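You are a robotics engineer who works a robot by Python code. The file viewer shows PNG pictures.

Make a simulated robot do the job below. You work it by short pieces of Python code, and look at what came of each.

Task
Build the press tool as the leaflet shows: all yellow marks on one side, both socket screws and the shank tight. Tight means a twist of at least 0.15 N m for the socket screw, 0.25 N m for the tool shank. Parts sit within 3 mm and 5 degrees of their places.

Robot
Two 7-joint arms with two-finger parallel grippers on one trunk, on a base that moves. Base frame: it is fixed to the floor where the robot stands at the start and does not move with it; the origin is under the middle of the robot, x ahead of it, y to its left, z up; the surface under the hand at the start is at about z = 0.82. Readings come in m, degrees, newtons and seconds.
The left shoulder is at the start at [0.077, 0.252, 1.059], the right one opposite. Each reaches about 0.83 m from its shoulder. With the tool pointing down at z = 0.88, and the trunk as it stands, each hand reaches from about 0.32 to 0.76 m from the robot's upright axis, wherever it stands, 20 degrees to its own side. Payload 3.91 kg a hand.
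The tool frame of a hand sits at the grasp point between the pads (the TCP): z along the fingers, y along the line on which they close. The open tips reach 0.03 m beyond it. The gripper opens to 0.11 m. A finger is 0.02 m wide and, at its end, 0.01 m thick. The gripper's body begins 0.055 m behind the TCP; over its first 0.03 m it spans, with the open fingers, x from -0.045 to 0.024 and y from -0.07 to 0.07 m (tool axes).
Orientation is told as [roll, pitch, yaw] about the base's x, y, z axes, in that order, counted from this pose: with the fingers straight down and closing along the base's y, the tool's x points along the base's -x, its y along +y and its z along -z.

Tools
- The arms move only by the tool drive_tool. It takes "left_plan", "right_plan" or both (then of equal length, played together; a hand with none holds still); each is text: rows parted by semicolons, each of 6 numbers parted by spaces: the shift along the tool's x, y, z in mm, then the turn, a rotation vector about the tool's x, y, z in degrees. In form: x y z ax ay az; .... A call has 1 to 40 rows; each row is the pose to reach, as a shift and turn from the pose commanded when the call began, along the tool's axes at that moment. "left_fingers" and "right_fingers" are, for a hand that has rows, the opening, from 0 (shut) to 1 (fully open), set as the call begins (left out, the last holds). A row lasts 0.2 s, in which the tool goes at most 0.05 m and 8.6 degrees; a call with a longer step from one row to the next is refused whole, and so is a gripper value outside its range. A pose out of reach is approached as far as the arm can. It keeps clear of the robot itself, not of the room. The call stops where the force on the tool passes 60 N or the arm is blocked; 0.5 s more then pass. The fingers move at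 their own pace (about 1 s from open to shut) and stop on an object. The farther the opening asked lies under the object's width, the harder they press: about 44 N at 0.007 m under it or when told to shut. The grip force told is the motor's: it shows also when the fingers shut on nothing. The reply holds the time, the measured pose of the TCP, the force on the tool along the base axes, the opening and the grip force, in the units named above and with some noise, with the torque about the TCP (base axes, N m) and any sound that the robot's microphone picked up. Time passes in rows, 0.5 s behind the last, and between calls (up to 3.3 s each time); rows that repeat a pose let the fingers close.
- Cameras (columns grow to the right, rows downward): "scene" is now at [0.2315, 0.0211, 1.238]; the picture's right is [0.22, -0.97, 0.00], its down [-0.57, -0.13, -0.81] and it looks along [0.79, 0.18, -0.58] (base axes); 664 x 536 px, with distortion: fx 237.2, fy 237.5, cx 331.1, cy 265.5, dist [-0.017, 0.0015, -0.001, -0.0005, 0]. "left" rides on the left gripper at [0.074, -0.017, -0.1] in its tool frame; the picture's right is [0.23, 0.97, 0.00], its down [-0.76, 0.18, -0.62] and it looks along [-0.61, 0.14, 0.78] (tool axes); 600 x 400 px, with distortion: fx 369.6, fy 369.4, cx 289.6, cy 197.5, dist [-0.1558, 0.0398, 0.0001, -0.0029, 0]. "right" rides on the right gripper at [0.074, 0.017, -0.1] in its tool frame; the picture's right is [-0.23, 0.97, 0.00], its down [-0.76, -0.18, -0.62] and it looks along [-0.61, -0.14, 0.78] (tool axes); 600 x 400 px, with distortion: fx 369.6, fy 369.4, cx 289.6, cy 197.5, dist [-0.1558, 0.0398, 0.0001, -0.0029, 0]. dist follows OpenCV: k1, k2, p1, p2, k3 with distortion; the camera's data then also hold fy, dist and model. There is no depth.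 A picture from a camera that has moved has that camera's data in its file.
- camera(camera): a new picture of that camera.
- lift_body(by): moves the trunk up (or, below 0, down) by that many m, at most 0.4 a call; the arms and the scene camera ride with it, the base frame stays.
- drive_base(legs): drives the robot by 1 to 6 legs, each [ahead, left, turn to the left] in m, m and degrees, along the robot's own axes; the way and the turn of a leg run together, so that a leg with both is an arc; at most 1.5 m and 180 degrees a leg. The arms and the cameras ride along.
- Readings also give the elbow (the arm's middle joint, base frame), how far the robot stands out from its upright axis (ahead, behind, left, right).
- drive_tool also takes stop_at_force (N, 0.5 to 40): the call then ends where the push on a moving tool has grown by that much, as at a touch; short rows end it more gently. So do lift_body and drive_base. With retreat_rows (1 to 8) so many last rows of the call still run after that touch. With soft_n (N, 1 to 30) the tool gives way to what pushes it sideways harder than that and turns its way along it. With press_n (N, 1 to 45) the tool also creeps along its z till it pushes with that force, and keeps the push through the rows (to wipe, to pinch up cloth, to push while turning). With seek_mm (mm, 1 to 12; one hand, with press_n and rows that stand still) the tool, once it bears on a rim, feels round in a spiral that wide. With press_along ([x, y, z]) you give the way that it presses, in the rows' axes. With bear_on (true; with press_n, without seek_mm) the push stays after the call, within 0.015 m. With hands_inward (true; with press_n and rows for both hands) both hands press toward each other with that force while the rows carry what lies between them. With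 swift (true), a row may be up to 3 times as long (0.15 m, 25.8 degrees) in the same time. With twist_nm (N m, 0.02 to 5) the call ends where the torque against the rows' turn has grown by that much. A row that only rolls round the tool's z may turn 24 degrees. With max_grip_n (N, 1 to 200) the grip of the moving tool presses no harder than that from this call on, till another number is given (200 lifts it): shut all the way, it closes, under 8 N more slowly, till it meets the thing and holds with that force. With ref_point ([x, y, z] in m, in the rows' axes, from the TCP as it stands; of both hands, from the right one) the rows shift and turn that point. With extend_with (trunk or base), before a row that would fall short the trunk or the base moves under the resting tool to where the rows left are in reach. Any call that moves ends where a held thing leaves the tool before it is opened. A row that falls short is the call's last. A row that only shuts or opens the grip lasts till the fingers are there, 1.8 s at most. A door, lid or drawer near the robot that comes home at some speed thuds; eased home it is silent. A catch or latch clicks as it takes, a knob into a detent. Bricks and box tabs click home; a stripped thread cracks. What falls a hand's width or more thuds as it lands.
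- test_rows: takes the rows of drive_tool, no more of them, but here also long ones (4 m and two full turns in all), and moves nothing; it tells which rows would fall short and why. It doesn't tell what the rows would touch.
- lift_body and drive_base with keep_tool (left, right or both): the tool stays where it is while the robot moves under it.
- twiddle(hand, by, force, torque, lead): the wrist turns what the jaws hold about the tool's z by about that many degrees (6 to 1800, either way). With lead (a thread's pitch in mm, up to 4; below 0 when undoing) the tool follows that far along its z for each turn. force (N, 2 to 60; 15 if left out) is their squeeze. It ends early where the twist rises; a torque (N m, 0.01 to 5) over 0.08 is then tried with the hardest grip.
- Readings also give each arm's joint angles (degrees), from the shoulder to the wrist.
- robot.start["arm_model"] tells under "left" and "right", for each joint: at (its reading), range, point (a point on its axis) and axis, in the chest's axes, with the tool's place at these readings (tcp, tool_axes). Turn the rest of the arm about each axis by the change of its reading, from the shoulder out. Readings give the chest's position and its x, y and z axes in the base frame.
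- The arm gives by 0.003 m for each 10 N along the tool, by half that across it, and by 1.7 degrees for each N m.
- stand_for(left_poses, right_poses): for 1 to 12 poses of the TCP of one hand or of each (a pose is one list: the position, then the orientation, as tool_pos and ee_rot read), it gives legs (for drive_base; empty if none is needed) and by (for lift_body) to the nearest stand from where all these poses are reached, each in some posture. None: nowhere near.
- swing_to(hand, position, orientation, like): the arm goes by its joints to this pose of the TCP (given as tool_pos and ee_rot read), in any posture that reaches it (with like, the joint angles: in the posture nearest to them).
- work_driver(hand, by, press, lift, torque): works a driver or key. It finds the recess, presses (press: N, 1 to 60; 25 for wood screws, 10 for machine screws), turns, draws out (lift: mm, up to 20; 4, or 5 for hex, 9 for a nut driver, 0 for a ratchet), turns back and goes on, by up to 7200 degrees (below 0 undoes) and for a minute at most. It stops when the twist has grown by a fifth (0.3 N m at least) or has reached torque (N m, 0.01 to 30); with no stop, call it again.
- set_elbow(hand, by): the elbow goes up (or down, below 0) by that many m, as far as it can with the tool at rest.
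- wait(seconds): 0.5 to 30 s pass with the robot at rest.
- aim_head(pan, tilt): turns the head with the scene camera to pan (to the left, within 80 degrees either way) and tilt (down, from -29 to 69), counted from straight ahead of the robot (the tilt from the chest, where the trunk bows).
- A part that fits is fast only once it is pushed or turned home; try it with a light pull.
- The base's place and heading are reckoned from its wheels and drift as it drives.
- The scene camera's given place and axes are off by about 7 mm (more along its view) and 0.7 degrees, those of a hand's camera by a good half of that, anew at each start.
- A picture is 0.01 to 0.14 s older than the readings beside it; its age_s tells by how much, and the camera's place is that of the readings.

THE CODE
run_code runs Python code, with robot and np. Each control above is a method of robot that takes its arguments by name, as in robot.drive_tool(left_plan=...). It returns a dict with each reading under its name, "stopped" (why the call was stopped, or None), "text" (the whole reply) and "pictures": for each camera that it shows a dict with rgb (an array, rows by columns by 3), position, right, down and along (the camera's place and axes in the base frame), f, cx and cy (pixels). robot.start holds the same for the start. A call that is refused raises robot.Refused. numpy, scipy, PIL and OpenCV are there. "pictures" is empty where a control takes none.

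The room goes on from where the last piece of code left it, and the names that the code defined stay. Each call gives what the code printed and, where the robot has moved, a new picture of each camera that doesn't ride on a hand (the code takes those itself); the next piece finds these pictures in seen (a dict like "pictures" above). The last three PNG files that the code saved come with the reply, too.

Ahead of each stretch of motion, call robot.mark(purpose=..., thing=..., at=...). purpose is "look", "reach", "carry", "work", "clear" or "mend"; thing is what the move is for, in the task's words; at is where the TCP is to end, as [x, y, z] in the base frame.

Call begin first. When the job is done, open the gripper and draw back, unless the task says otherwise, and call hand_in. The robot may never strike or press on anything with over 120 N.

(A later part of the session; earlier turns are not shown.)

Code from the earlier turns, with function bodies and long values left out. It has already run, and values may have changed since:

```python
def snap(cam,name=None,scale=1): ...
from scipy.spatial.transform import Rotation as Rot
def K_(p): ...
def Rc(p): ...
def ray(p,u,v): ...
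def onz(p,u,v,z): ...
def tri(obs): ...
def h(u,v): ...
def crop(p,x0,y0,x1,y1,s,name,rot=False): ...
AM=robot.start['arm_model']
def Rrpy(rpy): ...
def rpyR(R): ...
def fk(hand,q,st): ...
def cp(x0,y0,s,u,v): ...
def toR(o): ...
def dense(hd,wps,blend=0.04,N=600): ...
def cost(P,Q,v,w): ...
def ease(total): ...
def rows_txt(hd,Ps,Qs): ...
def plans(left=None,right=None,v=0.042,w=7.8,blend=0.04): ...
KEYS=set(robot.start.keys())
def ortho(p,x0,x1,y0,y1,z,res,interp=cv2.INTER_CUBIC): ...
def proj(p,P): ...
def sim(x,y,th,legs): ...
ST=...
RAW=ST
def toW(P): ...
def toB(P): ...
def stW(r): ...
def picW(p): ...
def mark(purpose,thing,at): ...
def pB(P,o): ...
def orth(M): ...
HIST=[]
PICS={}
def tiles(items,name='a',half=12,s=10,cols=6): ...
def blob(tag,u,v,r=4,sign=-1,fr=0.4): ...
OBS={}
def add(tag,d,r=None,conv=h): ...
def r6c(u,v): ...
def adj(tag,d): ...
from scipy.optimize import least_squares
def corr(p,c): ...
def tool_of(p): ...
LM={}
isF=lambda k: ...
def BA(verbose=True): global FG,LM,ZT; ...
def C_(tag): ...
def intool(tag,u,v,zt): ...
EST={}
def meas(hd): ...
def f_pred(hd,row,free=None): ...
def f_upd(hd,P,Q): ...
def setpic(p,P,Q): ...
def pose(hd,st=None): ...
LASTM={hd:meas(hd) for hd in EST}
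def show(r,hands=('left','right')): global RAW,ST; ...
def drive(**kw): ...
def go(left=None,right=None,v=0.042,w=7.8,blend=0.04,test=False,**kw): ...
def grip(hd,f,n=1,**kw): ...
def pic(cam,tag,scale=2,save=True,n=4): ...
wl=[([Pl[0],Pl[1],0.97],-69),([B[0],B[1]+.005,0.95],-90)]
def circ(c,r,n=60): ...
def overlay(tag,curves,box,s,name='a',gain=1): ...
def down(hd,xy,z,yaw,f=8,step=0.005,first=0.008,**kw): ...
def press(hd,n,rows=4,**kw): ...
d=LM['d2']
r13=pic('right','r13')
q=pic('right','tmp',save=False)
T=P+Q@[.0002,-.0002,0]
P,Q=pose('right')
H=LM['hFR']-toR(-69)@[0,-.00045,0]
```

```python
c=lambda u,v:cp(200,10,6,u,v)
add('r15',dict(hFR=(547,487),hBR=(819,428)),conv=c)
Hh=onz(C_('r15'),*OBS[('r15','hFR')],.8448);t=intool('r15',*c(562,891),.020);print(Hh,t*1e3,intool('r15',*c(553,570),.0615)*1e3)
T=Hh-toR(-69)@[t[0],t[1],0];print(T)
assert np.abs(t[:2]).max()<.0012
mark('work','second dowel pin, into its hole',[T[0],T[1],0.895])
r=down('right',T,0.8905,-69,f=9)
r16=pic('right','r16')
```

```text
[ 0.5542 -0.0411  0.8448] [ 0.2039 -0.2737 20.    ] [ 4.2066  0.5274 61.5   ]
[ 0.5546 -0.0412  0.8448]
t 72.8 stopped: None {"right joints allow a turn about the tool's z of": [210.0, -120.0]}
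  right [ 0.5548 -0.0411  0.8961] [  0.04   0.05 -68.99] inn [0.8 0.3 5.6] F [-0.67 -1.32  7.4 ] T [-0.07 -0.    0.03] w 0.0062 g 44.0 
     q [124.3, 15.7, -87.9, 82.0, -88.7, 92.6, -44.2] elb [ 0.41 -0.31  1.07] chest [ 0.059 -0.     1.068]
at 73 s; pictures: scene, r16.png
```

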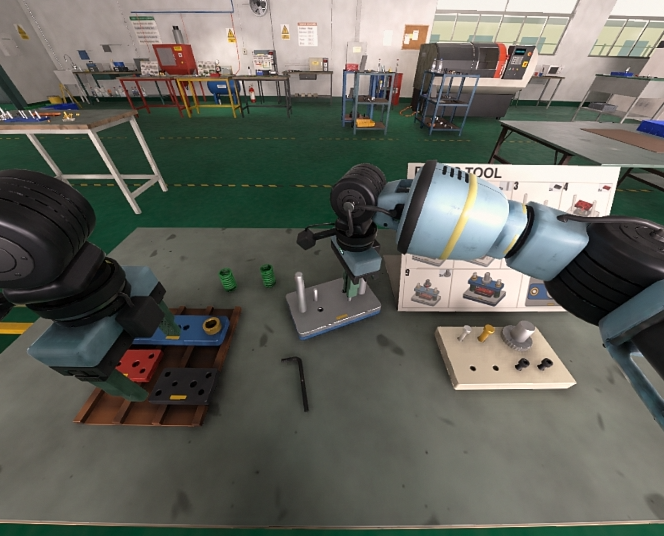

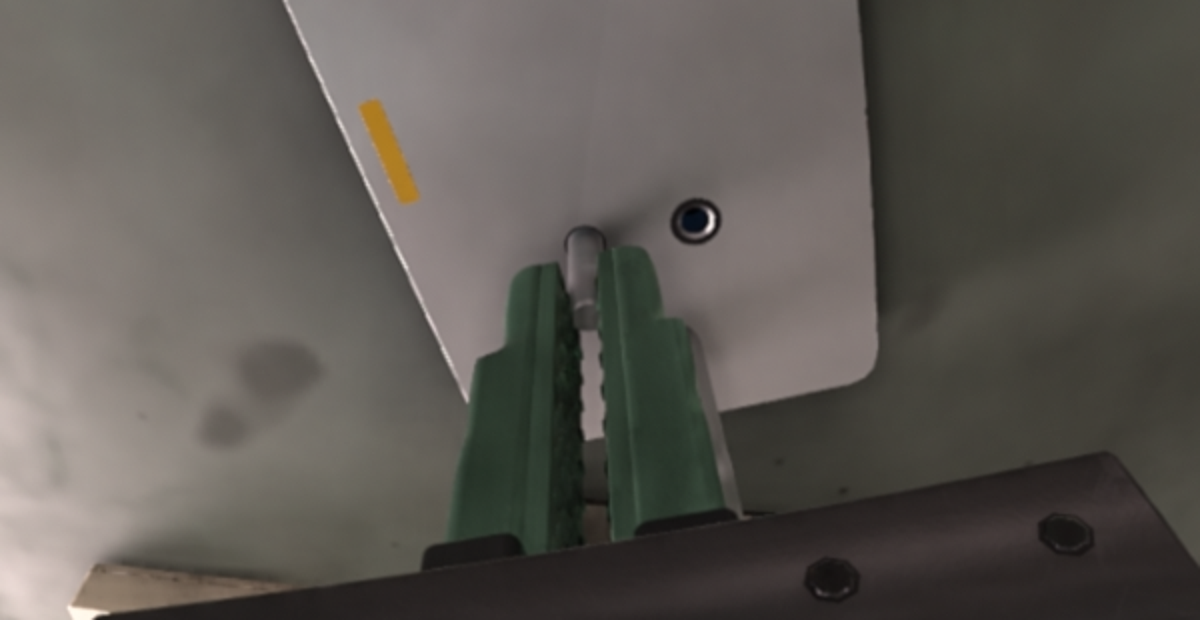

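```python
EST['right']['P'][2]=0.8905;EST['right']['vP'][2]=.0005**2
MEAS={}
def show(r,hands=('left','right')):
    global ST,RAW
    RAW=r;ST=r=stW(r);inn={}
    for hd in ('left','right'):
        P,Q=meas(hd);inn[hd]=None;MEAS[hd]=(P,Q);F=np.array(r[hd+'_force']);e=EST[hd]
        if np.linalg.norm(P-LASTM[hd][0])>.0003 or np.abs(Q-LASTM[hd][1]).max()>.002 or e['vP'].max()>.01**2:
            if F[2]>2.5 or np.hypot(*F[:2])>2.5:
                if e['vP'][2]>.01**2: e['P'][2]=P[2]-.00062*F[2];e['vP'][2]=.002**2
                if e['vP'][0]>.001**2: e['P'][:2]=P[:2]
                if e['vQ'][2]>4: e['Q']=Q
            else: inn[hd]=(f_upd(hd,P,Q)[0]*1e3).round(1)
            LASTM[hd]=(P,Q)
        r[hd+'_read']=(r[hd+'_tool_pos'],r[hd+'_ee_rot']);r[hd+'_tool_pos']=e['P'].copy();r[hd+'_ee_rot']=np.round(rpyR(e['Q']),3)
    HIST.append(r)
    print('t',r['clock'],'stopped:',r['stopped'],{k:v for k,v in r.items() if k not in KEYS and k!='stops so far' and not k.endswith('_read') and not k.startswith('stopped') and not any(k.startswith(o) for o in ('left','right') if o not in hands)})
    for hd in hands:
        print(' ',hd,'cmd',r[hd+'_tool_pos'],r[hd+'_ee_rot'].round(2),'meas',(MEAS[hd][0]+r[hd+'_read'][0])/2,rpyR(MEAS[hd][1]).round(1),'F',r[hd+'_force'],'T',r[hd+'_torque'],'w',r[hd+'_grip_width'],'g',r[hd+'_finger_force'],'\n     q',r[hd+'_joint angles'],'elb',r[hd+'_elbow'].round(2))
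    return r
add('r15',dict(k3=(190,347),k1=(411,470),k5=(813,419)),r=4)
add('r13',dict(d2=(586,348),sc1=(562,485),ps=(975,214),pg=(884,411)))
SD=BA()
for k in 'sc1 sc2 ps pg hFR hBR hFL hBL pL pR bFR bBL'.split(): print(k,LM[k],(SD[k]*1e3).round(1))
def atx(p,u,v,x):
    d=ray(p,u,v);o=p['position'];return o+d*(x-o[0])/d[0]
c=lambda u,v:cp(70,300,7,u,v)
for n,(a,b,z) in dict(black=((760,707),(768,735),.8466),red=((350,555),(360,575),.843),blue=((720,282),(735,322),.8485)).items():
    e=onz(C_('s6'),*c(*a),z);print(n,e,atx(C_('s6'),*c(*b),e[0]))
print('cam housing',atx(C_('s5'),513,239,PICS['r5']['position'][0]-.016),atx(C_('s5'),513,239,PICS['r5']['position'][0]+.02),PICS['r5']['position'])
```

```text
l0 rms 0.31 {}
l1 rms 0.46 {}
l10 rms 0.13 {}
l2 rms 0.20 {}
l4 rms 0.45 {'hFL': (-0.1, 1.2)}
l5 rms 0.28 {}
r10 rms 0.32 {}
r13 rms 0.17 {}
r15 rms 0.17 {}
r4 rms 0.40 {}
r5 rms 0.33 {}
r6 rms 0.43 {'A-': (0.3, -1.0)}
r7 rms 0.35 {}
r8 rms 0.29 {}
s6 rms 0.21 {}
left [-2.1  -0.63  0.81] [-0.01 -0.22  0.22] sd [0.24 0.66 0.74] [0.09 0.07 0.07]
right [-2.3   0.02 -4.55] [0.07 0.18 0.31] sd [0.21 0.62 0.65] [0.06 0.05 0.05]
scene [  2.05  -7.45 -14.44] [-0.14  0.31 -0.48] sd [1.81 2.44 1.06] [0.31 0.17 0.08]
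base [ 0.0812  0.0008 -0.0019] finger [ 0.0096  0.0008  0.0274  0.0098  0.0145 -0.0019] table 0.8222660261274333
sc1 [ 0.406  -0.3275  0.8659] [0.3 1.3 1.6]
sc2 [ 0.4065 -0.3684  0.8649] [0.5 1.7 2. ]
ps [ 0.46   -0.2459  0.8819] [0.4 0.4 1.1]
pg [ 0.454  -0.2782  0.8915] [16.1 18.1 23.9]
hFR [ 0.5543 -0.0412  0.8449] [0.3 0.3 1. ]
hBR [ 0.5781 -0.0321  0.8449] [0.3 0.3 1. ]
hFL [0.5269 0.0202 0.8449] [0.7 0.6 1. ]
hBL [0.5541 0.031  0.8449] [0.3 0.4 1. ]
pL [0.5267 0.056  0.9459] [0.2 0.6 1.3]
pR [ 0.58   -0.0691  0.9444] [3.9 0.5 3.7]
bFR [0.3623 0.1995 0.8474] [0.3 0.4 1.2]
bBL [0.389  0.2666 0.8474] [0.3 0.3 1.2]
black [0.3486 0.2297 0.8466] [0.3486 0.2358 0.8283]
red [0.3804 0.3439 0.843 ] [0.3804 0.3486 0.8313]
blue [0.4498 0.2878 0.8485] [0.4498 0.2929 0.8278]
cam housing [ 0.3276 -0.0987  1.17  ] [ 0.3636 -0.1328  1.1444] [ 0.3436 -0.0931  1.1683]
at 73 s; pictures: none, as the robot has not moved
```

```python
P,_=pose('right');mark('clear','second dowel pin',[P[0],P[1],0.95])
drive(right_plan='0 0 -4.5 0 0 0; 0 0 -4.5 0 0 0',right_fingers=0.24)
assert ST['right_grip_width']>0.02
B=(LM['bPR']+LM['bPL'])/2;s=LM['sc1']
mark('reach','black die plate',[B[0],B[1],0.866])
go(right=[([P[0],P[1],0.95],-69),([0.49,-0.08,0.955],None),([s[0],s[1],0.945],-69)],left=[([B[0],B[1],0.91],-89.8),([B[0],B[1],0.866],-89.8)],blend=0.03)
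l17=pic('left','l17');r17=pic('right','r17');s17=pic('scene','s17',save=False)
crop(s17,270,245,390,350,8,'a')
```

```text
t 73.4 stopped: None {"right joints allow a turn about the tool's z of": [220.0, -120.0]}
  right cmd [ 0.5548 -0.0411  0.895 ] [  0.04   0.05 -68.99] meas [ 0.5558 -0.0412  0.8951] [  0.1   0.2 -68.9] F [0.19 0.4  0.3 ] T [-0.01 -0.03 -0.02] w 0.0262 g 0.0 
     q [124.3, 15.8, -87.9, 82.2, -88.6, 92.7, -44.1] elb [ 0.41 -0.31  1.07]
t 76.0 stopped: None {"left joints allow a turn about the tool's z of": [150.0, -180.0], "right joints allow a turn about the tool's z of": [220.0, -110.0]}
  left cmd [0.3742 0.2327 0.866 ] [  0.02   0.01 -89.8 ] meas [0.3747 0.2336 0.8661] [  0.2   0.1 -89.7] F [ 0.12 -0.8  -0.3 ] T [-0.01  0.01  0.03] w 0.0795 g 0.0 
     q [-39.0, 122.8, 68.6, 135.5, 92.8, -79.0, -13.9] elb [0.27 0.52 1.11]
  right cmd [ 0.4056 -0.3278  0.9446] [  0.04   0.03 -69.03] meas [ 0.4045 -0.3273  0.9446] [  0.2   0.1 -69.1] F [-0.08 -0.7  -0.7 ] T [ 0.02  0.01 -0.03] w 0.0262 g 0.0 
     q [125.7, 72.0, -78.9, 126.2, -80.6, 100.6, -55.4] elb [ 0.21 -0.56  1.07]
at 76 s; pictures: scene, l17.png, r17.png, a.png
```

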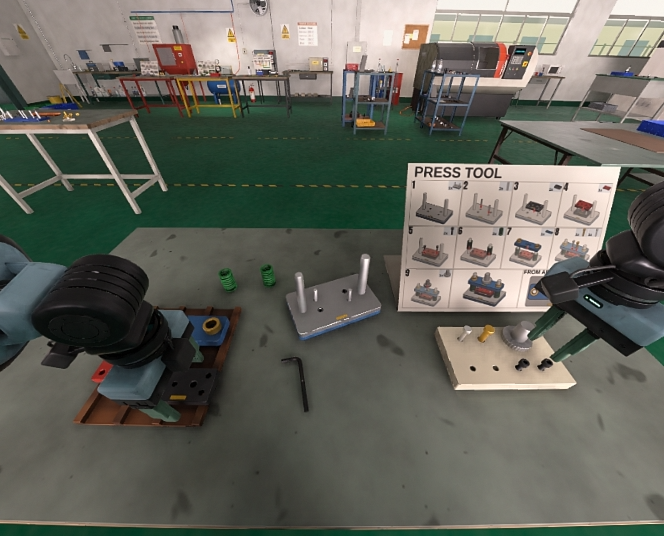

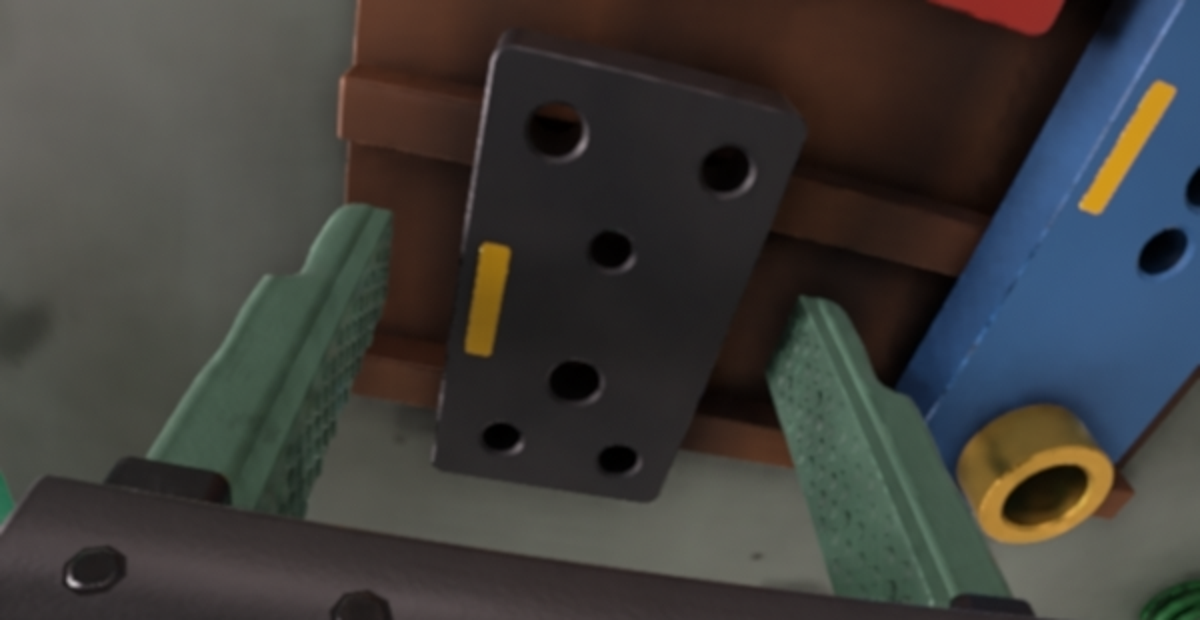

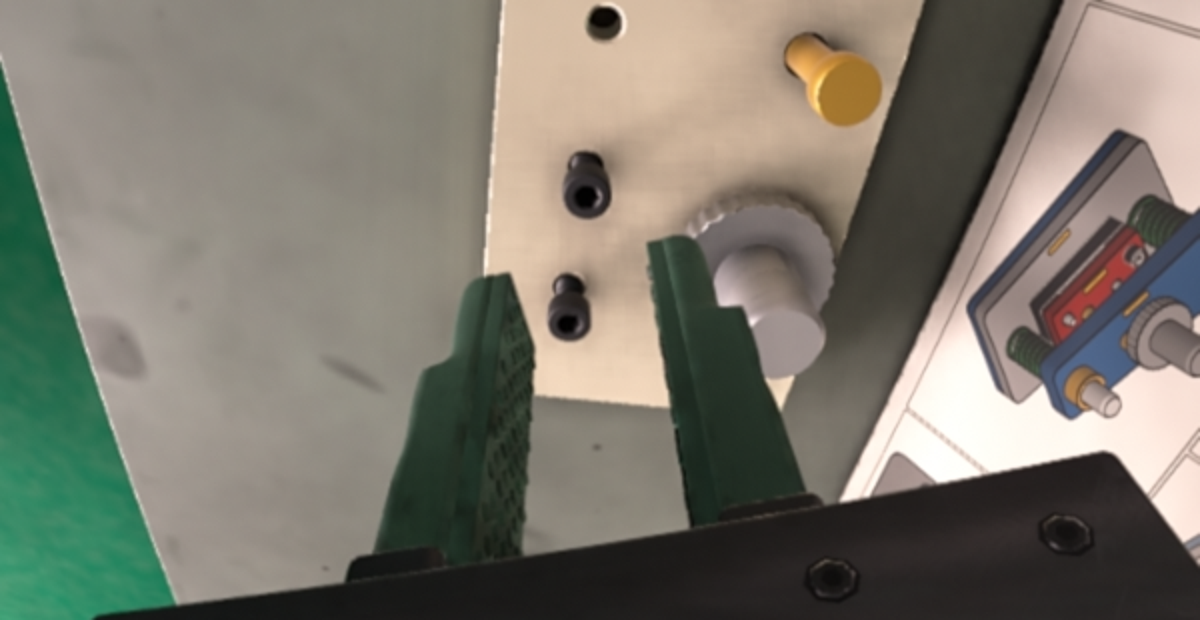

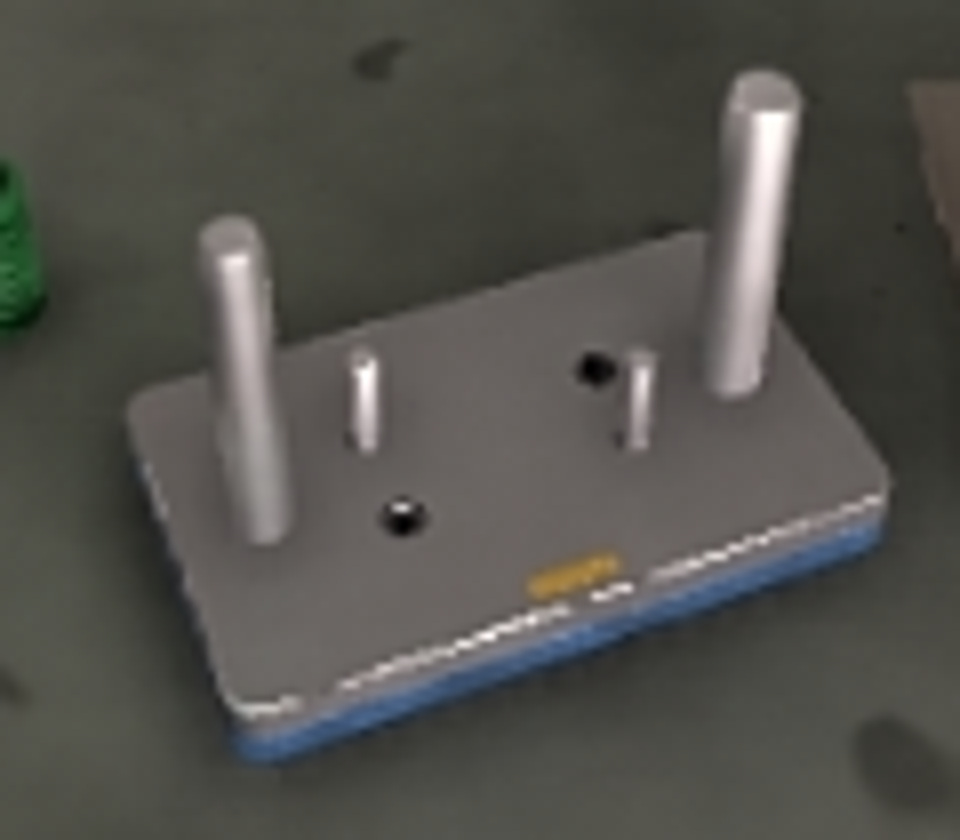

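```python
I=add('l17',dict(bFL=(557,131),bBL=(727,171),bPL=(612,251),bPR=(576,382),bFR=(502,438),bBR=(620,460),uR=(1165,252)))+add('l17',dict(k4=(757,556)),r=5)
I+=add('r17',dict(sc1=(587,197),sc2=(569,322),pg=(848,90)))
tiles(I,cols=5,half=20,s=6)
grip('left',0,max_grip_n=200)
l18=pic('left','l18',save=False)
P,Q=pose('left');YD=21.8;U=np.array([np.cos(np.radians(YD)),np.sin(np.radians(YD)),0]);V=np.array([-U[1],U[0],0])
CD=(LM['hFR']+LM['hBL'])/2-U*.0013-V*.0006;print(CD)
def at(P,z): return [P[0],P[1],z]
mark('carry','black die plate, onto the dowels',at(CD,0.88))
go(left=[(at(P,0.94),-89.8),(at(CD-.08*U,0.945),YD-90),(at(CD,0.945),None),(at(CD,0.93),YD-90)],blend=0.03,v=0.04)
l19=pic('left','l19');s19=pic('scene','s19',save=False);crop(s19,270,235,390,350,8,'b')
```

```text
t 77.0 stopped: None {'left_mean force': array([0.42, 0.17, 0.1 ]), "left joints allow a turn about the tool's z of": [150.0, -180.0]}
  left cmd [0.3742 0.2328 0.8659] [  0.04   0.02 -89.79] meas [0.3744 0.2336 0.8661] [  0.2   0.1 -89.7] F [ 0.82 -0.78  0.7 ] T [ 0.11  0.02 -0.06] w 0.0519 g 43.6 
     q [-38.9, 122.8, 68.5, 135.5, 92.8, -79.0, -13.9] elb [0.27 0.52 1.11]
[ 0.5532 -0.0062  0.8449]
t 79.1 stopped: None {'left hand out of reach, approached as far as the arm can': 'row 6 (row 6: joint 2 at its end (1 is at the shoulder); short by 0.005 m and 0.0 degrees)', "left joints allow a turn about the tool's z of": [170.0, -160.0]}
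  left cmd [0.4239 0.1086 0.9434] [  0.04  -0.02 -79.51] meas [0.4242 0.1087 0.9437] [  0.2  -0.1 -79.5] F [ 0.11 -0.3  -4.6 ] T [0.02 0.02 0.01] w 0.0519 g 44.1 
     q [-46.1, 146.6, 91.2, 117.7, 101.7, -92.1, 4.8] elb [0.37 0.41 1.11]
at 79 s; pictures: scene, a.png, l19.png, b.png
```

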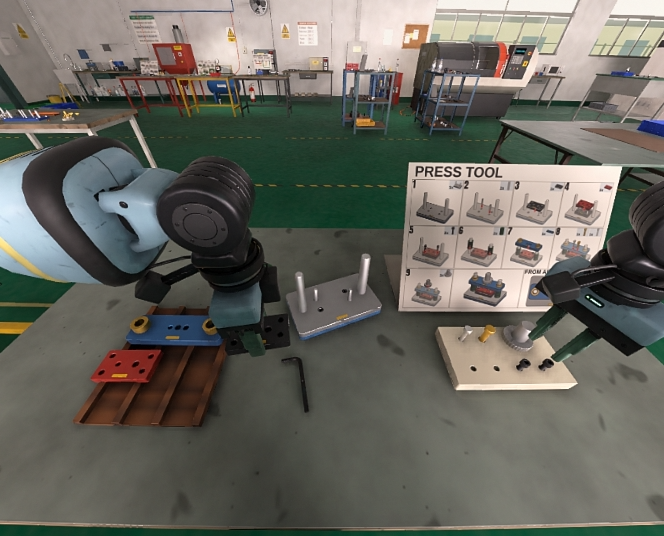

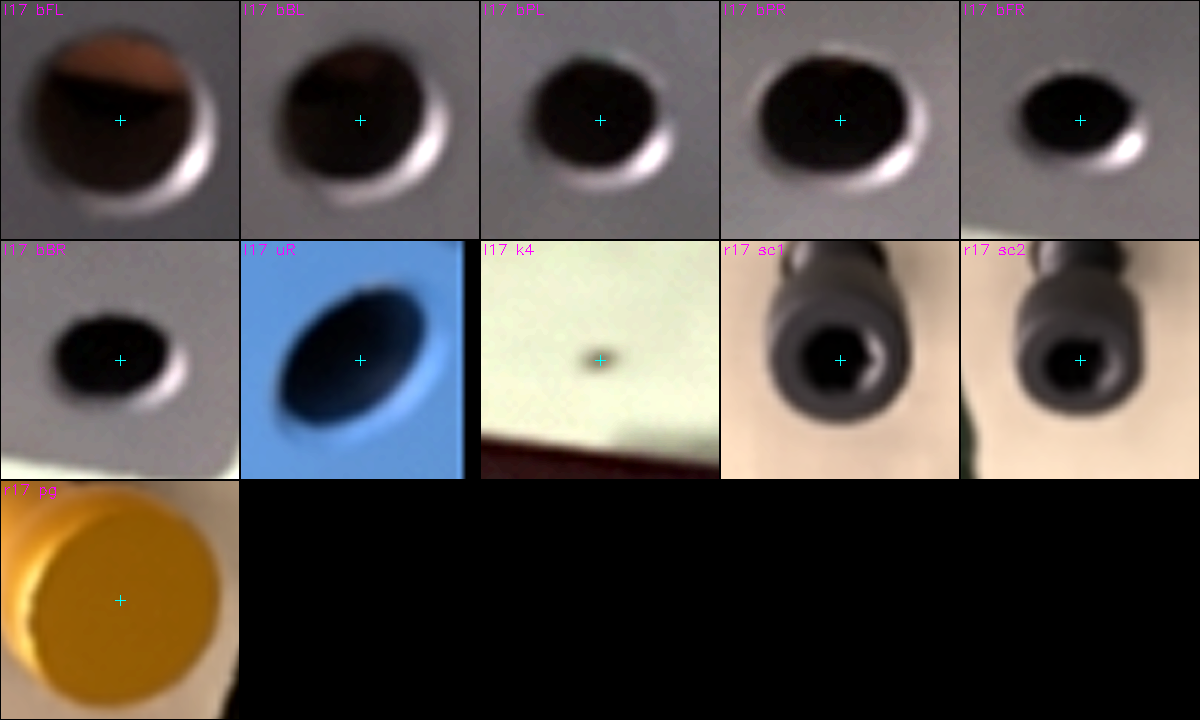

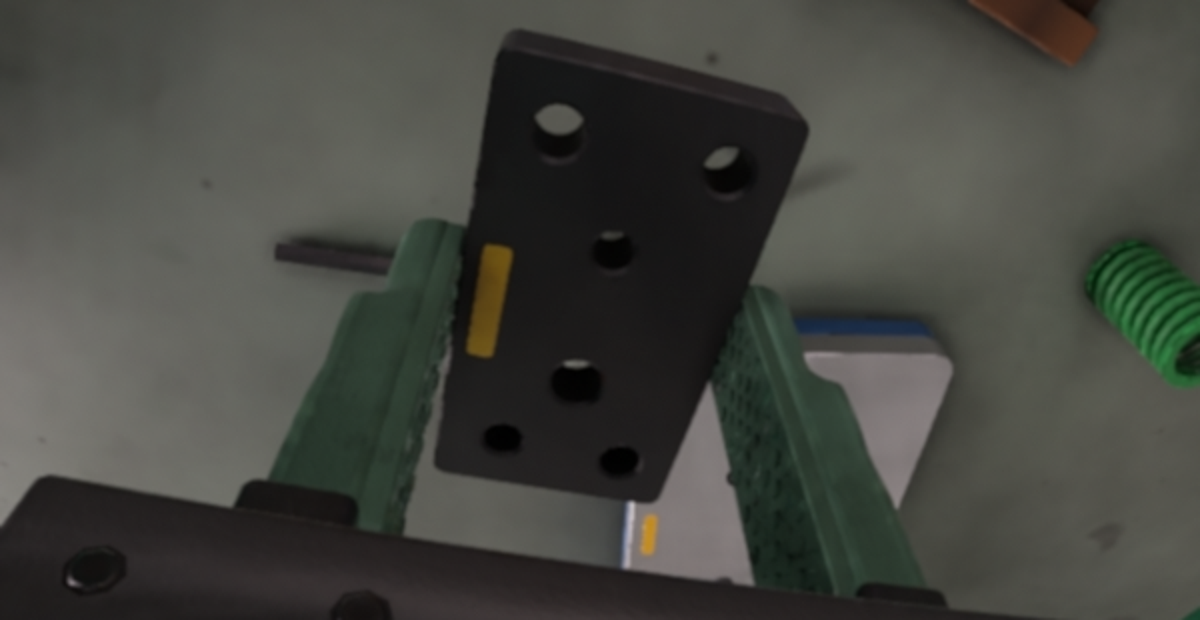

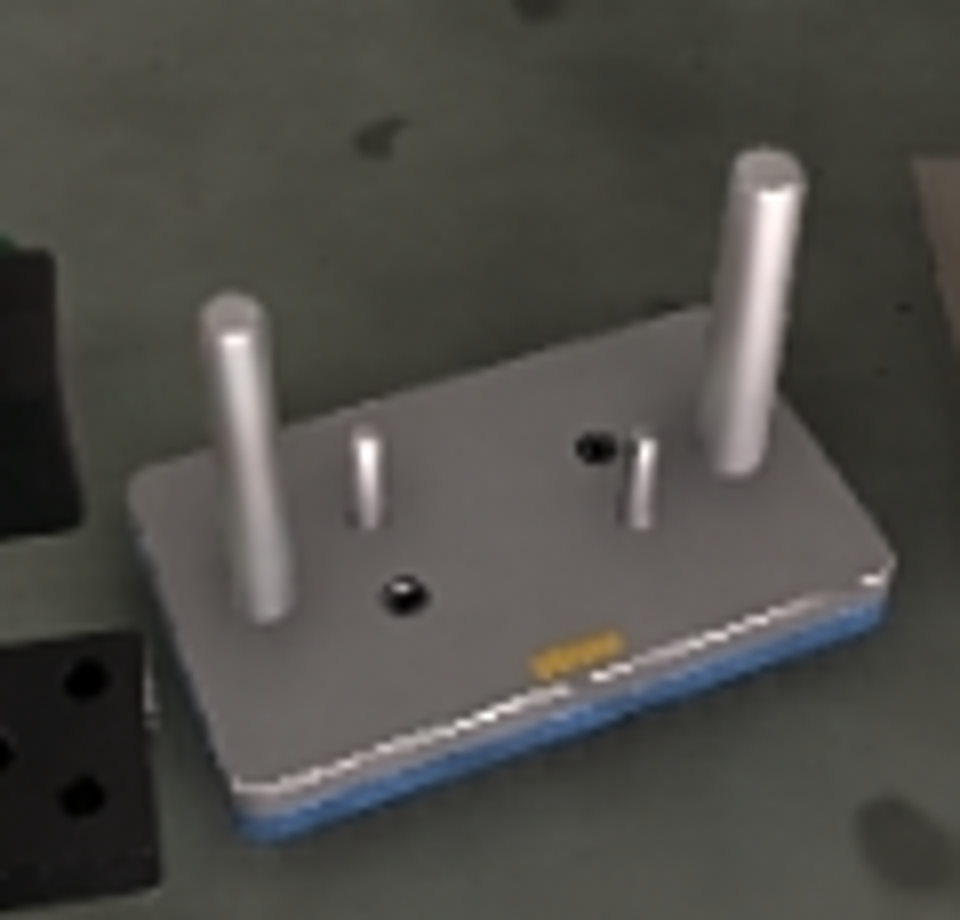

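```python
adj('l17',dict(bFL=(0,.3),bBL=(0,0),bPL=(-.4,0),bPR=(0,0),bFR=(-.2,0),bBR=(-.5,0),uR=(-.5,.2)));adj('r17',dict(sc1=(0,.2),sc2=(0,.5),pg=(1,1)))
go(left=[(at(CD-.08*U,0.945),YD-90),(at(CD,0.945),None),(at(CD,0.93),YD-90)],blend=0.03,v=0.04,test=True)
def ik(hd,P,o,q0,wq=0.002):
    Qt=toR(o);rg=np.array(AM[hd]['range']);q0=np.clip(np.array(q0,float),rg[:,0]+1,rg[:,1]-1)
    def f(q):
        p,Q,_=fk(hd,q,ST);return np.r_[(p-P)*1000,Rot.from_matrix(orth(Q)@Qt.T).as_rotvec(degrees=True)*3,(q-q0)*wq]
    s=least_squares(f,q0,bounds=(rg[:,0],rg[:,1]));return s.x,np.abs(s.fun[:6]).max()
qa,e=ik('left',[0.42,0.11,1.07],-79.5,ST['left_joint angles']);print(qa.round(1),e)
for seed in ([134,20,-85,90,101,-92,10],[150,20,-60,90,101,-92,10]):
    qb,e=ik('left',at(CD-.05*U,1.07),YD-90,seed);print(qb.round(1),e)
    for t in np.linspace(0,1,9):
        p,Q,pts=fk('left',qa+(qb-qa)*t,ST);print(round(t,2),p.round(3),rpyR(orth(Q)).round(0),pts[3].round(2))
```

```text
[8] left hand would fall short: row 1, 2, 3, 4, 5, 6, 7, 8 (row 1: joint 2 at its end (1 is at the shoulder); short by 0.015 m and 1.0 degrees; another posture of the arm reaches the last pose; with extend_with the robot looks for a place from which the rows are in reach)
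[-26.7 147.   90.  109.7 120.  -95.2  -1.3] 4.46378982985925
[ 142.8    4.   -82.3   73.   107.2 -104.1    4. ] 4.082061383415376e-05
0.0 [0.419 0.114 1.069] [  0.  -2. -80.] [0.33 0.41 1.21]
0.12 [0.461 0.278 1.123] [  7.  -5. -51.] [0.23 0.49 1.23]
0.25 [0.44  0.43  1.133] [  0. -15. -27.] [0.14 0.56 1.19]
0.38 [0.421 0.51  1.074] [-17. -21. -10.] [0.1  0.58 1.09]
0.5 [0.453 0.49  0.997] [-36. -21.  -5.] [0.14 0.58 1.  ]
0.62 [0.517 0.378 0.967] [-46. -21. -15.] [0.23 0.53 0.95]
0.75 [0.554 0.22  0.995] [-42. -21. -34.] [0.33 0.45 0.98]
0.88 [0.54  0.072 1.04 ] [-25. -15. -56.] [0.4  0.35 1.07]
1.0 [ 0.507 -0.025  1.07 ] [  0.  -0. -68.] [0.39 0.25 1.18]
[ 139.6    3.4  -77.5   73.   103.  -107.5    5. ] 4.4234799170899945e-05
0.0 [0.419 0.114 1.069] [  0.  -2. -80.] [0.33 0.41 1.21]
0.12 [0.461 0.279 1.124] [  7.  -5. -51.] [0.23 0.49 1.23]
0.25 [0.44  0.432 1.133] [  1. -15. -27.] [0.14 0.56 1.18]
0.38 [0.419 0.515 1.074] [-16. -20. -10.] [0.1  0.58 1.09]
0.5 [0.449 0.498 0.994] [-34. -20.  -5.] [0.14 0.58 0.99]
0.62 [0.513 0.389 0.96 ] [-44. -20. -14.] [0.23 0.53 0.94]
0.75 [0.555 0.232 0.987] [-41. -20. -33.] [0.33 0.45 0.97]
0.88 [0.544 0.08  1.036] [-25. -14. -55.] [0.4  0.35 1.05]
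1.0 [ 0.507 -0.025  1.07 ] [  0.  -0. -68.] [0.39 0.25 1.16]
at 79 s; pictures: scene
```

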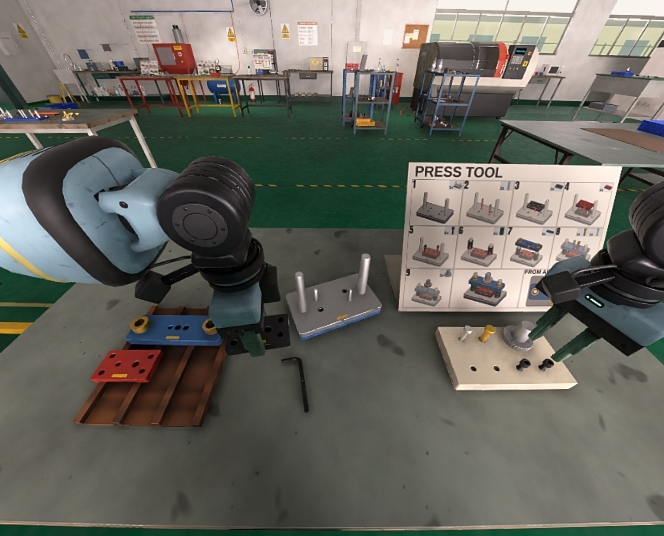

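```python
def segd(p,a,b):
    t=np.clip((p-a)@(b-a)/((b-a)@(b-a)),0,1);return np.linalg.norm(p-a-t*(b-a))
for S in ([0.38,0.25,1.04],[0.36,0.30,1.04],[0.36,0.34,1.03]):
  for E in ([0.42,0.12,1.03],at(CD-.09*U,1.03)):
    qa,e1=ik('left',S,-75,[-15,115,70,130,115,-92,-10]);qb,e2=ik('left',E,YD-90,[125,20,-55,100,101,-100,10])
    L=[fk('left',qa+(qb-qa)*t,ST) for t in np.linspace(0,1,30)];Pp=np.array([l[0] for l in L])
    print(S,np.round(E,2),qa.round(0),qb.round(0),round(e1+e2,1),'dev %.2f minz %.3f len %.2f tilt %.0f elbz %.2f'%(max(segd(p,np.array(S),np.array(E)) for p in Pp),Pp[:,2].min(),np.linalg.norm(np.diff(Pp,axis=0),axis=1).sum(),max(np.degrees(np.arccos(-l[1][2,2].clip(-1,1))) for l in L),min(l[2][3][2] for l in L)))
```

```text
[0.38, 0.25, 1.04] [0.42 0.12 1.03] [-13. 123.  73. 125. 121. -94. -10.] [ 126.   30.  -64.  113.  105. -114.   19.] 0.0 dev 0.16 minz 0.978 len 0.50 tilt 29 elbz 0.96
[0.38, 0.25, 1.04] [ 0.47 -0.04  1.03] [-13. 123.  73. 125. 121. -94. -10.] [ 130.    3.  -70.   84.   96. -111.   15.] 0.0 dev 0.20 minz 0.940 len 0.77 tilt 45 elbz 0.91
[0.36, 0.3, 1.04] [0.42 0.12 1.03] [ -11.  113.   72.  128.  120. -100.  -15.] [ 126.   30.  -64.  113.  105. -114.   19.] 0.0 dev 0.11 minz 0.975 len 0.44 tilt 30 elbz 0.95
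[0.36, 0.3, 1.04] [ 0.47 -0.04  1.03] [ -11.  113.   72.  128.  120. -100.  -15.] [ 130.    3.  -70.   84.   96. -111.   15.] 0.0 dev 0.15 minz 0.939 len 0.70 tilt 45 elbz 0.90
[0.36, 0.34, 1.03] [0.42 0.12 1.03] [ -11.  106.   71.  127.  116. -103.  -21.] [ 126.   30.  -64.  113.  105. -114.   19.] 0.0 dev 0.08 minz 0.965 len 0.42 tilt 30 elbz 0.94
[0.36, 0.34, 1.03] [ 0.47 -0.04  1.03] [ -11.  106.   71.  127.  116. -103.  -21.] [ 130.    3.  -70.   84.   96. -111.   15.] 0.0 dev 0.14 minz 0.926 len 0.68 tilt 45 elbz 0.89
at 79 s; pictures: none, as the robot has not moved
```

```python
mark('mend','black die plate: change the arm posture to reach the base',[0.42,0.13,1.015])
go(left=[([0.38,0.25,1.04],-75)])
qb,e=ik('left',[0.42,0.13,1.015],YD-90,[130,30,-72,113,105,-105,15]);print(qb.round(0))
pb=pB([0.42,0.13,1.015],YD-90)
r=robot.swing_to(hand='left',position=pb[:3],orientation=pb[3:],like=[float(x) for x in qb.round(1)])
EST['left']=dict(P=np.array([0.42,0.13,1.015]),Q=toR(YD-90),vP=np.full(3,.001**2),vQ=np.full(3,.3**2))
show(r,['left'])
wl=[(at(CD-.08*U,0.975),YD-90),(at(CD,0.955),None),(at(CD,0.93),YD-90)]
go(left=wl,blend=0.03,v=0.04,test=True)
l20=pic('left','l20')
```

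```text
t 81.1 stopped: None {"left joints allow a turn about the tool's z of": [170.0, -180.0]}
  left cmd [0.3798 0.2503 1.04  ] [ -0.01   0.01 -74.95] meas [0.3799 0.2506 1.0395] [ -0.1   0.1 -74.9] F [-0.1 -0.  -5.5] T [-0.02  0.01  0.04] w 0.0519 g 44.0 
     q [-30.6, 121.7, 92.9, 125.2, 117.0, -102.4, -4.8] elb [0.25 0.52 1.15]
[ 130.   34.  -72.  115.  106. -107.   16.]
Traceback (most recent call last):
  File "code45", line 6, in <module>
    r=robot.swing_to(hand='left',position=pb[:3],orientation=pb[3:],like=[float(x) for x in qb.round(1)])
Refused: it found no way there; nothing moved
at 81 s; pictures: scene
```

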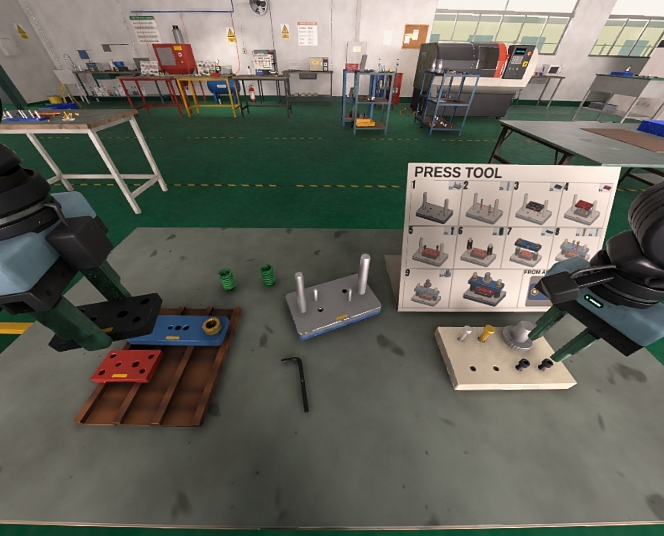

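```python
qa=np.array(ST['left_joint angles']);S=pose('left')[0];cands=[]
for E in ([0.42,0.13,1.015],[0.42,0.13,0.98],[0.40,0.2,1.0],[0.38,0.25,1.0],[0.38,0.3,1.0],[0.38,0.36,1.0]):
  for seed in ([130,40,-75,113,105,-100,15],[140,40,-55,113,105,-100,15],[110,40,-45,113,100,-100,15]):
    qb,e2=ik('left',E,YD-90,seed)
    L=[fk('left',qa+(qb-qa)*t,ST) for t in np.linspace(0,1,30)];Pp=np.array([l[0] for l in L])
    print(len(cands),np.round(E,2),qb.round(0),round(e2,1),'dev %.2f minz %.3f len %.2f tilt %.0f elbz %.2f'%(max(segd(p,np.array(S),np.array(E)) for p in Pp),Pp[:,2].min(),np.linalg.norm(np.diff(Pp,axis=0),axis=1).sum(),max(np.degrees(np.arccos(-l[1][2,2].clip(-1,1))) for l in L),min(l[2][3][2] for l in L)));cands.append((E,qb))
```

```text
0 [0.42 0.13 1.01] [ 133.   35.  -75.  115.  107. -105.   15.] 0.0 dev 0.16 minz 0.975 len 0.49 tilt 29 elbz 0.97
1 [0.42 0.13 1.01] [ 130.   34.  -71.  115.  106. -108.   16.] 0.0 dev 0.17 minz 0.971 len 0.50 tilt 28 elbz 0.96
2 [0.42 0.13 1.01] [ 122.   31.  -62.  115.  102. -115.   18.] 0.0 dev 0.18 minz 0.962 len 0.53 tilt 27 elbz 0.95
3 [0.42 0.13 0.98] [ 130.   36.  -78.  118.  103. -102.   16.] 0.0 dev 0.16 minz 0.955 len 0.49 tilt 28 elbz 0.97
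4 [0.42 0.13 0.98] [ 126.   35.  -73.  118.  102. -105.   16.] 0.0 dev 0.17 minz 0.951 len 0.50 tilt 27 elbz 0.96
5 [0.42 0.13 0.98] [ 116.   31.  -61.  118.   97. -115.   18.] 0.0 dev 0.18 minz 0.939 len 0.54 tilt 24 elbz 0.94
6 [0.4 0.2 1. ] [ 131.   48.  -74.  124.  108. -105.   10.] 0.0 dev 0.16 minz 0.977 len 0.40 tilt 21 elbz 1.00
7 [0.4 0.2 1. ] [ 127.   47.  -69.  124.  107. -108.   11.] 0.0 dev 0.16 minz 0.975 len 0.41 tilt 20 elbz 0.99
8 [0.4 0.2 1. ] [ 118.   44.  -59.  124.  104. -115.   13.] 0.0 dev 0.17 minz 0.969 len 0.43 tilt 19 elbz 0.97
9 [0.38 0.25 1.  ] [ 131.   59.  -72.  129.  110. -106.    5.] 0.0 dev 0.15 minz 0.984 len 0.34 tilt 15 elbz 1.02
10 [0.38 0.25 1.  ] [ 126.   58.  -66.  129.  109. -109.    6.] 0.0 dev 0.16 minz 0.983 len 0.35 tilt 15 elbz 1.02
11 [0.38 0.25 1.  ] [ 117.   55.  -56.  129.  107. -115.    8.] 0.0 dev 0.16 minz 0.980 len 0.36 tilt 14 elbz 1.00
12 [0.38 0.3  1.  ] [ 130.   67.  -72.  128.  109. -108.   -4.] 0.0 dev 0.12 minz 0.988 len 0.31 tilt 11 elbz 1.04
13 [0.38 0.3  1.  ] [ 125.   66.  -65.  128.  108. -110.   -3.] 0.0 dev 0.12 minz 0.988 len 0.32 tilt 10 elbz 1.04
14 [0.38 0.3  1.  ] [ 115.   64.  -54.  128.  106. -115.   -2.] 0.0 dev 0.12 minz 0.987 len 0.33 tilt 9 elbz 1.02
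15 [0.38 0.36 1.  ] [ 130.   76.  -72.  125.  107. -109.  -16.] 0.0 dev 0.08 minz 0.993 len 0.29 tilt 8 elbz 1.06
16 [0.38 0.36 1.  ] [ 124.   75.  -66.  125.  106. -111.  -16.] 0.0 dev 0.08 minz 0.994 len 0.29 tilt 8 elbz 1.05
17 [0.38 0.36 1.  ] [ 112.   73.  -51.  125.  105. -115.  -14.] 0.0 dev 0.09 minz 0.995 len 0.30 tilt 8 elbz 1.04
at 81 s; pictures: none, as the robot has not moved
```

```python
for i in (6,9,12,15):
    E,qb=cands[i];pb=pB(E,YD-90)
    mark('mend','black die plate: change the arm posture to reach the base',E)
    try: r=robot.swing_to(hand='left',position=pb[:3],orientation=pb[3:],like=[float(x) for x in qb.round(1)])
    except robot.Refused as ex: print(i,ex);continue
    EST['left']=dict(P=np.array(E),Q=toR(YD-90),vP=np.full(3,.001**2),vQ=np.full(3,.3**2))
    show(r,['left'])
    wl=[(at(CD-.085*U+.04*V,0.97),YD-90),(at(CD-.06*U,0.96),YD-90),(at(CD,0.955),None),(at(CD,0.93),YD-90)]
    go(left=wl,blend=0.03,v=0.04,test=True)
    l20=pic('left','l20');break
```

```text
6 it found no way there; nothing moved
9 it found no way there; nothing moved
12 it found no way there; nothing moved
15 it found no way there; nothing moved
at 81 s; pictures: scene
```

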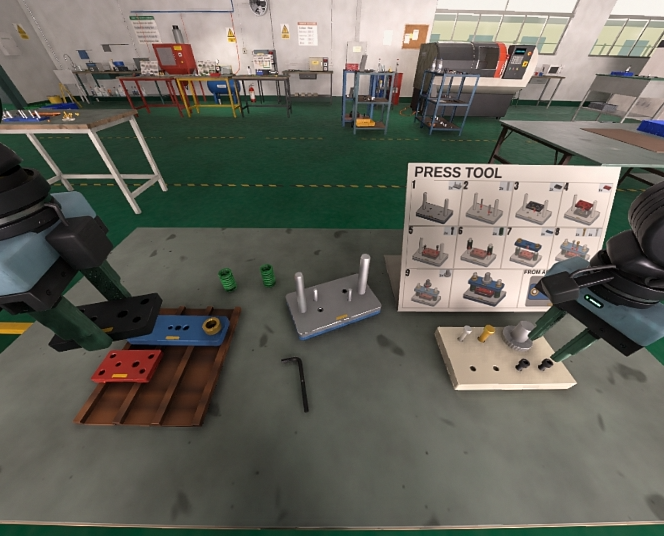

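```python
def tryswing(E,yaw,seed,dry=False):
    qa=np.array(ST['left_joint angles']);S=pose('left')[0]
    qb,e2=ik('left',E,yaw,seed,wq=np.array([1,1,1,1,1,10,1])*.002)
    L=[fk('left',qa+(qb-qa)*t,ST) for t in np.linspace(0,1,30)];Pp=np.array([l[0] for l in L])
    print(np.round(E,2),yaw,qb.round(0),round(e2,1),'dev %.2f minz %.3f len %.2f tilt %.0f'%(max(segd(p,np.array(S),np.array(E)) for p in Pp),Pp[:,2].min(),np.linalg.norm(np.diff(Pp,axis=0),axis=1).sum(),max(np.degrees(np.arccos(-l[1][2,2].clip(-1,1))) for l in L)))
    if dry: return False
    pb=pB(E,yaw);mark('mend','black die plate: change the arm posture to reach the base',E)
    try: r=robot.swing_to(hand='left',position=pb[:3],orientation=pb[3:],like=[float(x) for x in qb.round(1)])
    except robot.Refused as ex: print('  ',ex);return False
    EST['left']=dict(P=np.array(E),Q=toR(yaw),vP=np.full(3,.001**2),vQ=np.full(3,.3**2));show(r,['left']);return True
for E,yaw in [([0.41,0.2,0.97],YD-90),([0.40,0.27,0.97],YD-90),([0.41,0.2,1.0],-20),([0.38,0.3,1.0],-20)]:
    if tryswing(E,yaw,[135,50,-85,120,105,-94,15]):
        wl=[(at(CD-.085*U+.04*V,0.965),YD-90),(at(CD-.06*U,0.96),YD-90),(at(CD,0.955),None),(at(CD,0.93),YD-90)]
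        go(left=wl,blend=0.03,v=0.04,test=True);l20=pic('left','l20');break
```

```text
[0.41 0.2  0.97] -68.2 [140.  50. -91. 124. 107. -94.   7.] 0.0 dev 0.15 minz 0.962 len 0.39 tilt 23
   it found no way there; nothing moved
[0.4  0.27 0.97] -68.2 [146.  62. -97. 127. 107. -95.  -4.] 0.0 dev 0.14 minz 0.963 len 0.33 tilt 17
   it found no way there; nothing moved
[0.41 0.2  1.  ] -20 [147.  49. -94. 122. 112. -94.  53.] 0.0 dev 0.15 minz 0.982 len 0.38 tilt 26
   it found no way there; nothing moved
[0.38 0.3  1.  ] -20 [ 163.   67. -109.  128.  113.  -95.   39.] 0.0 dev 0.11 minz 0.987 len 0.30 tilt 17
   it found no way there; nothing moved
at 81 s; pictures: scene
```

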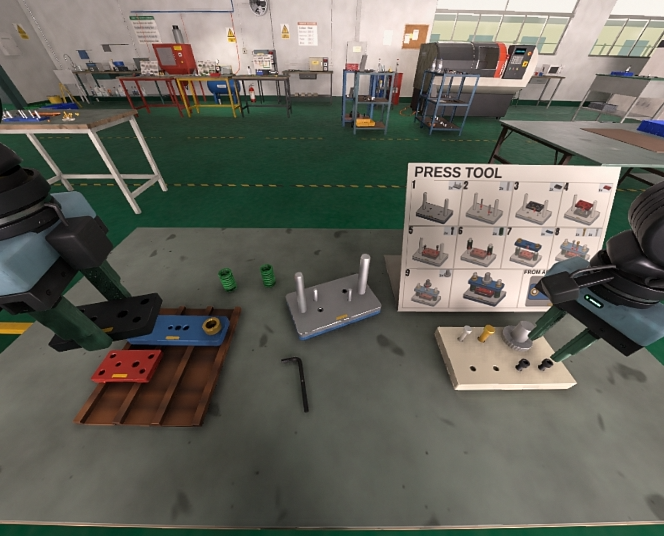

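```python
tail=[(at(CD-.085*U+.04*V,0.94),YD-90),(at(CD-.06*U,0.94),YD-90),(at(CD,0.935),YD-90)]
for via in ([0.35,0.40,0.92],[0.33,0.42,0.91],[0.31,0.45,0.90],[0.30,0.50,0.90],[0.28,0.55,0.90],[0.30,0.42,0.875],[0.30,0.5,0.875],[0.36,0.55,0.88]):
    wp=[(via,-75),([0.36,0.33,0.90],-75),([0.40,0.2,0.925],None)]+tail
    pl_=plans(left=wp);t=robot.test_rows(**pl_)['text'];print(via,len(pl_['left_plan'].split(';')),t[:200])
```

```text
[0.35, 0.4, 0.92] 19 left hand would fall short: row 13, 14, 15, 16, 17, 18, 19 (row 13: joint 2 at its end (1 is at the shoulder); short by 0.015 m and 0.0 degrees; another posture of the arm reaches the last pose; with 
[0.33, 0.42, 0.91] 20 left hand would fall short: row 14, 15, 16, 17, 18, 19, 20 (row 14: joint 2 at its end (1 is at the shoulder); short by 0.014 m and 0.0 degrees; another posture of the arm reaches the last pose; with 
[0.31, 0.45, 0.9] 21 left hand would fall short: row 15, 16, 17, 18, 19, 20, 21 (row 15: joint 2 at its end (1 is at the shoulder); short by 0.008 m and 0.0 degrees; another posture of the arm reaches the last pose; with 
[0.3, 0.5, 0.9] 24 every row is in reach
[0.28, 0.55, 0.9] 26 every row is in reach
[0.3, 0.42, 0.875] 21 left hand would fall short: row 15, 16, 17, 18, 19, 20, 21 (row 15: joint 2 at its end (1 is at the shoulder); short by 0.014 m and 0.0 degrees; another posture of the arm reaches the last pose; with 
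[0.3, 0.5, 0.875] 24 every row is in reach
[0.36, 0.55, 0.88] 25 left hand would fall short: row 19, 20, 21, 22, 23, 24, 25 (row 19: joint 2 at its end (1 is at the shoulder); short by 0.008 m and 0.0 degrees; another posture of the arm reaches the last pose; with
at 81 s; pictures: scene
```

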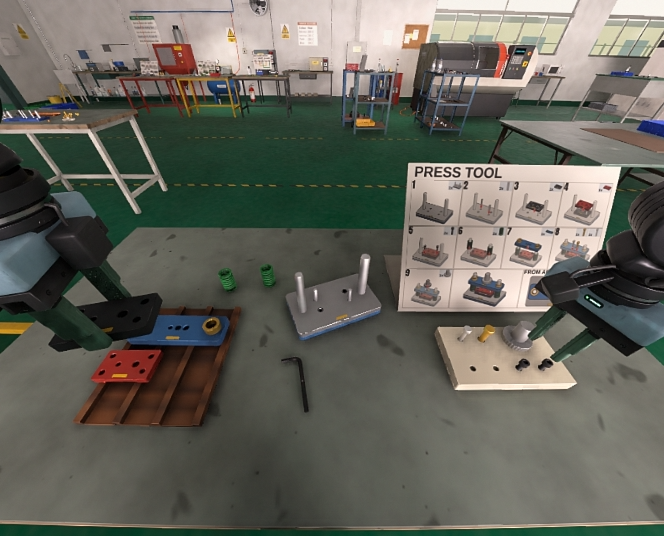

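```python
best=None
for via in ([0.29,0.44,0.91],[0.28,0.46,0.91],[0.29,0.48,0.905],[0.30,0.50,0.90]):
    wp=[(via,-75),([0.36,0.33,0.905],-75),([0.40,0.2,0.93],None)]+tail
    t=robot.test_rows(**plans(left=wp))['text'];print(via,t[:60])
    if t.startswith('every'): best=wp;break
if best:
    mark('mend','black die plate: loop that brings the shoulder into a posture that reaches the base',at(CD,0.935))
    go(left=best)
    l20=pic('left','l20');s20=pic('scene','s20',save=False);crop(s20,270,235,390,350,8,'b')
```

```text
[0.29, 0.44, 0.91] left hand would fall short: row 15, 16, 17, 18, 19, 20, 21 (
[0.28, 0.46, 0.91] every row is in reach
t 84.9 stopped: None {'left hand out of reach, approached as far as the arm can': 'row 16 (row 16: joint 2 at its end (1 is at the shoulder); short by 0.009 m and 0.0 degrees)', "left joints allow a turn about the tool's z of": [180.0, -160.0]}
  left cmd [0.4285 0.1091 0.9339] [  0.    -0.01 -70.27] meas [0.4279 0.1091 0.9334] [  0.   -0.1 -70.3] F [ 0.  -0.2 -4.5] T [ 0.02 -0.02 -0.02] w 0.0519 g 44.3 
     q [-49.4, 146.8, 92.7, 117.3, 99.3, -93.2, 14.0] elb [0.37 0.41 1.1 ]
at 85 s; pictures: scene, l20.png, b.png
```

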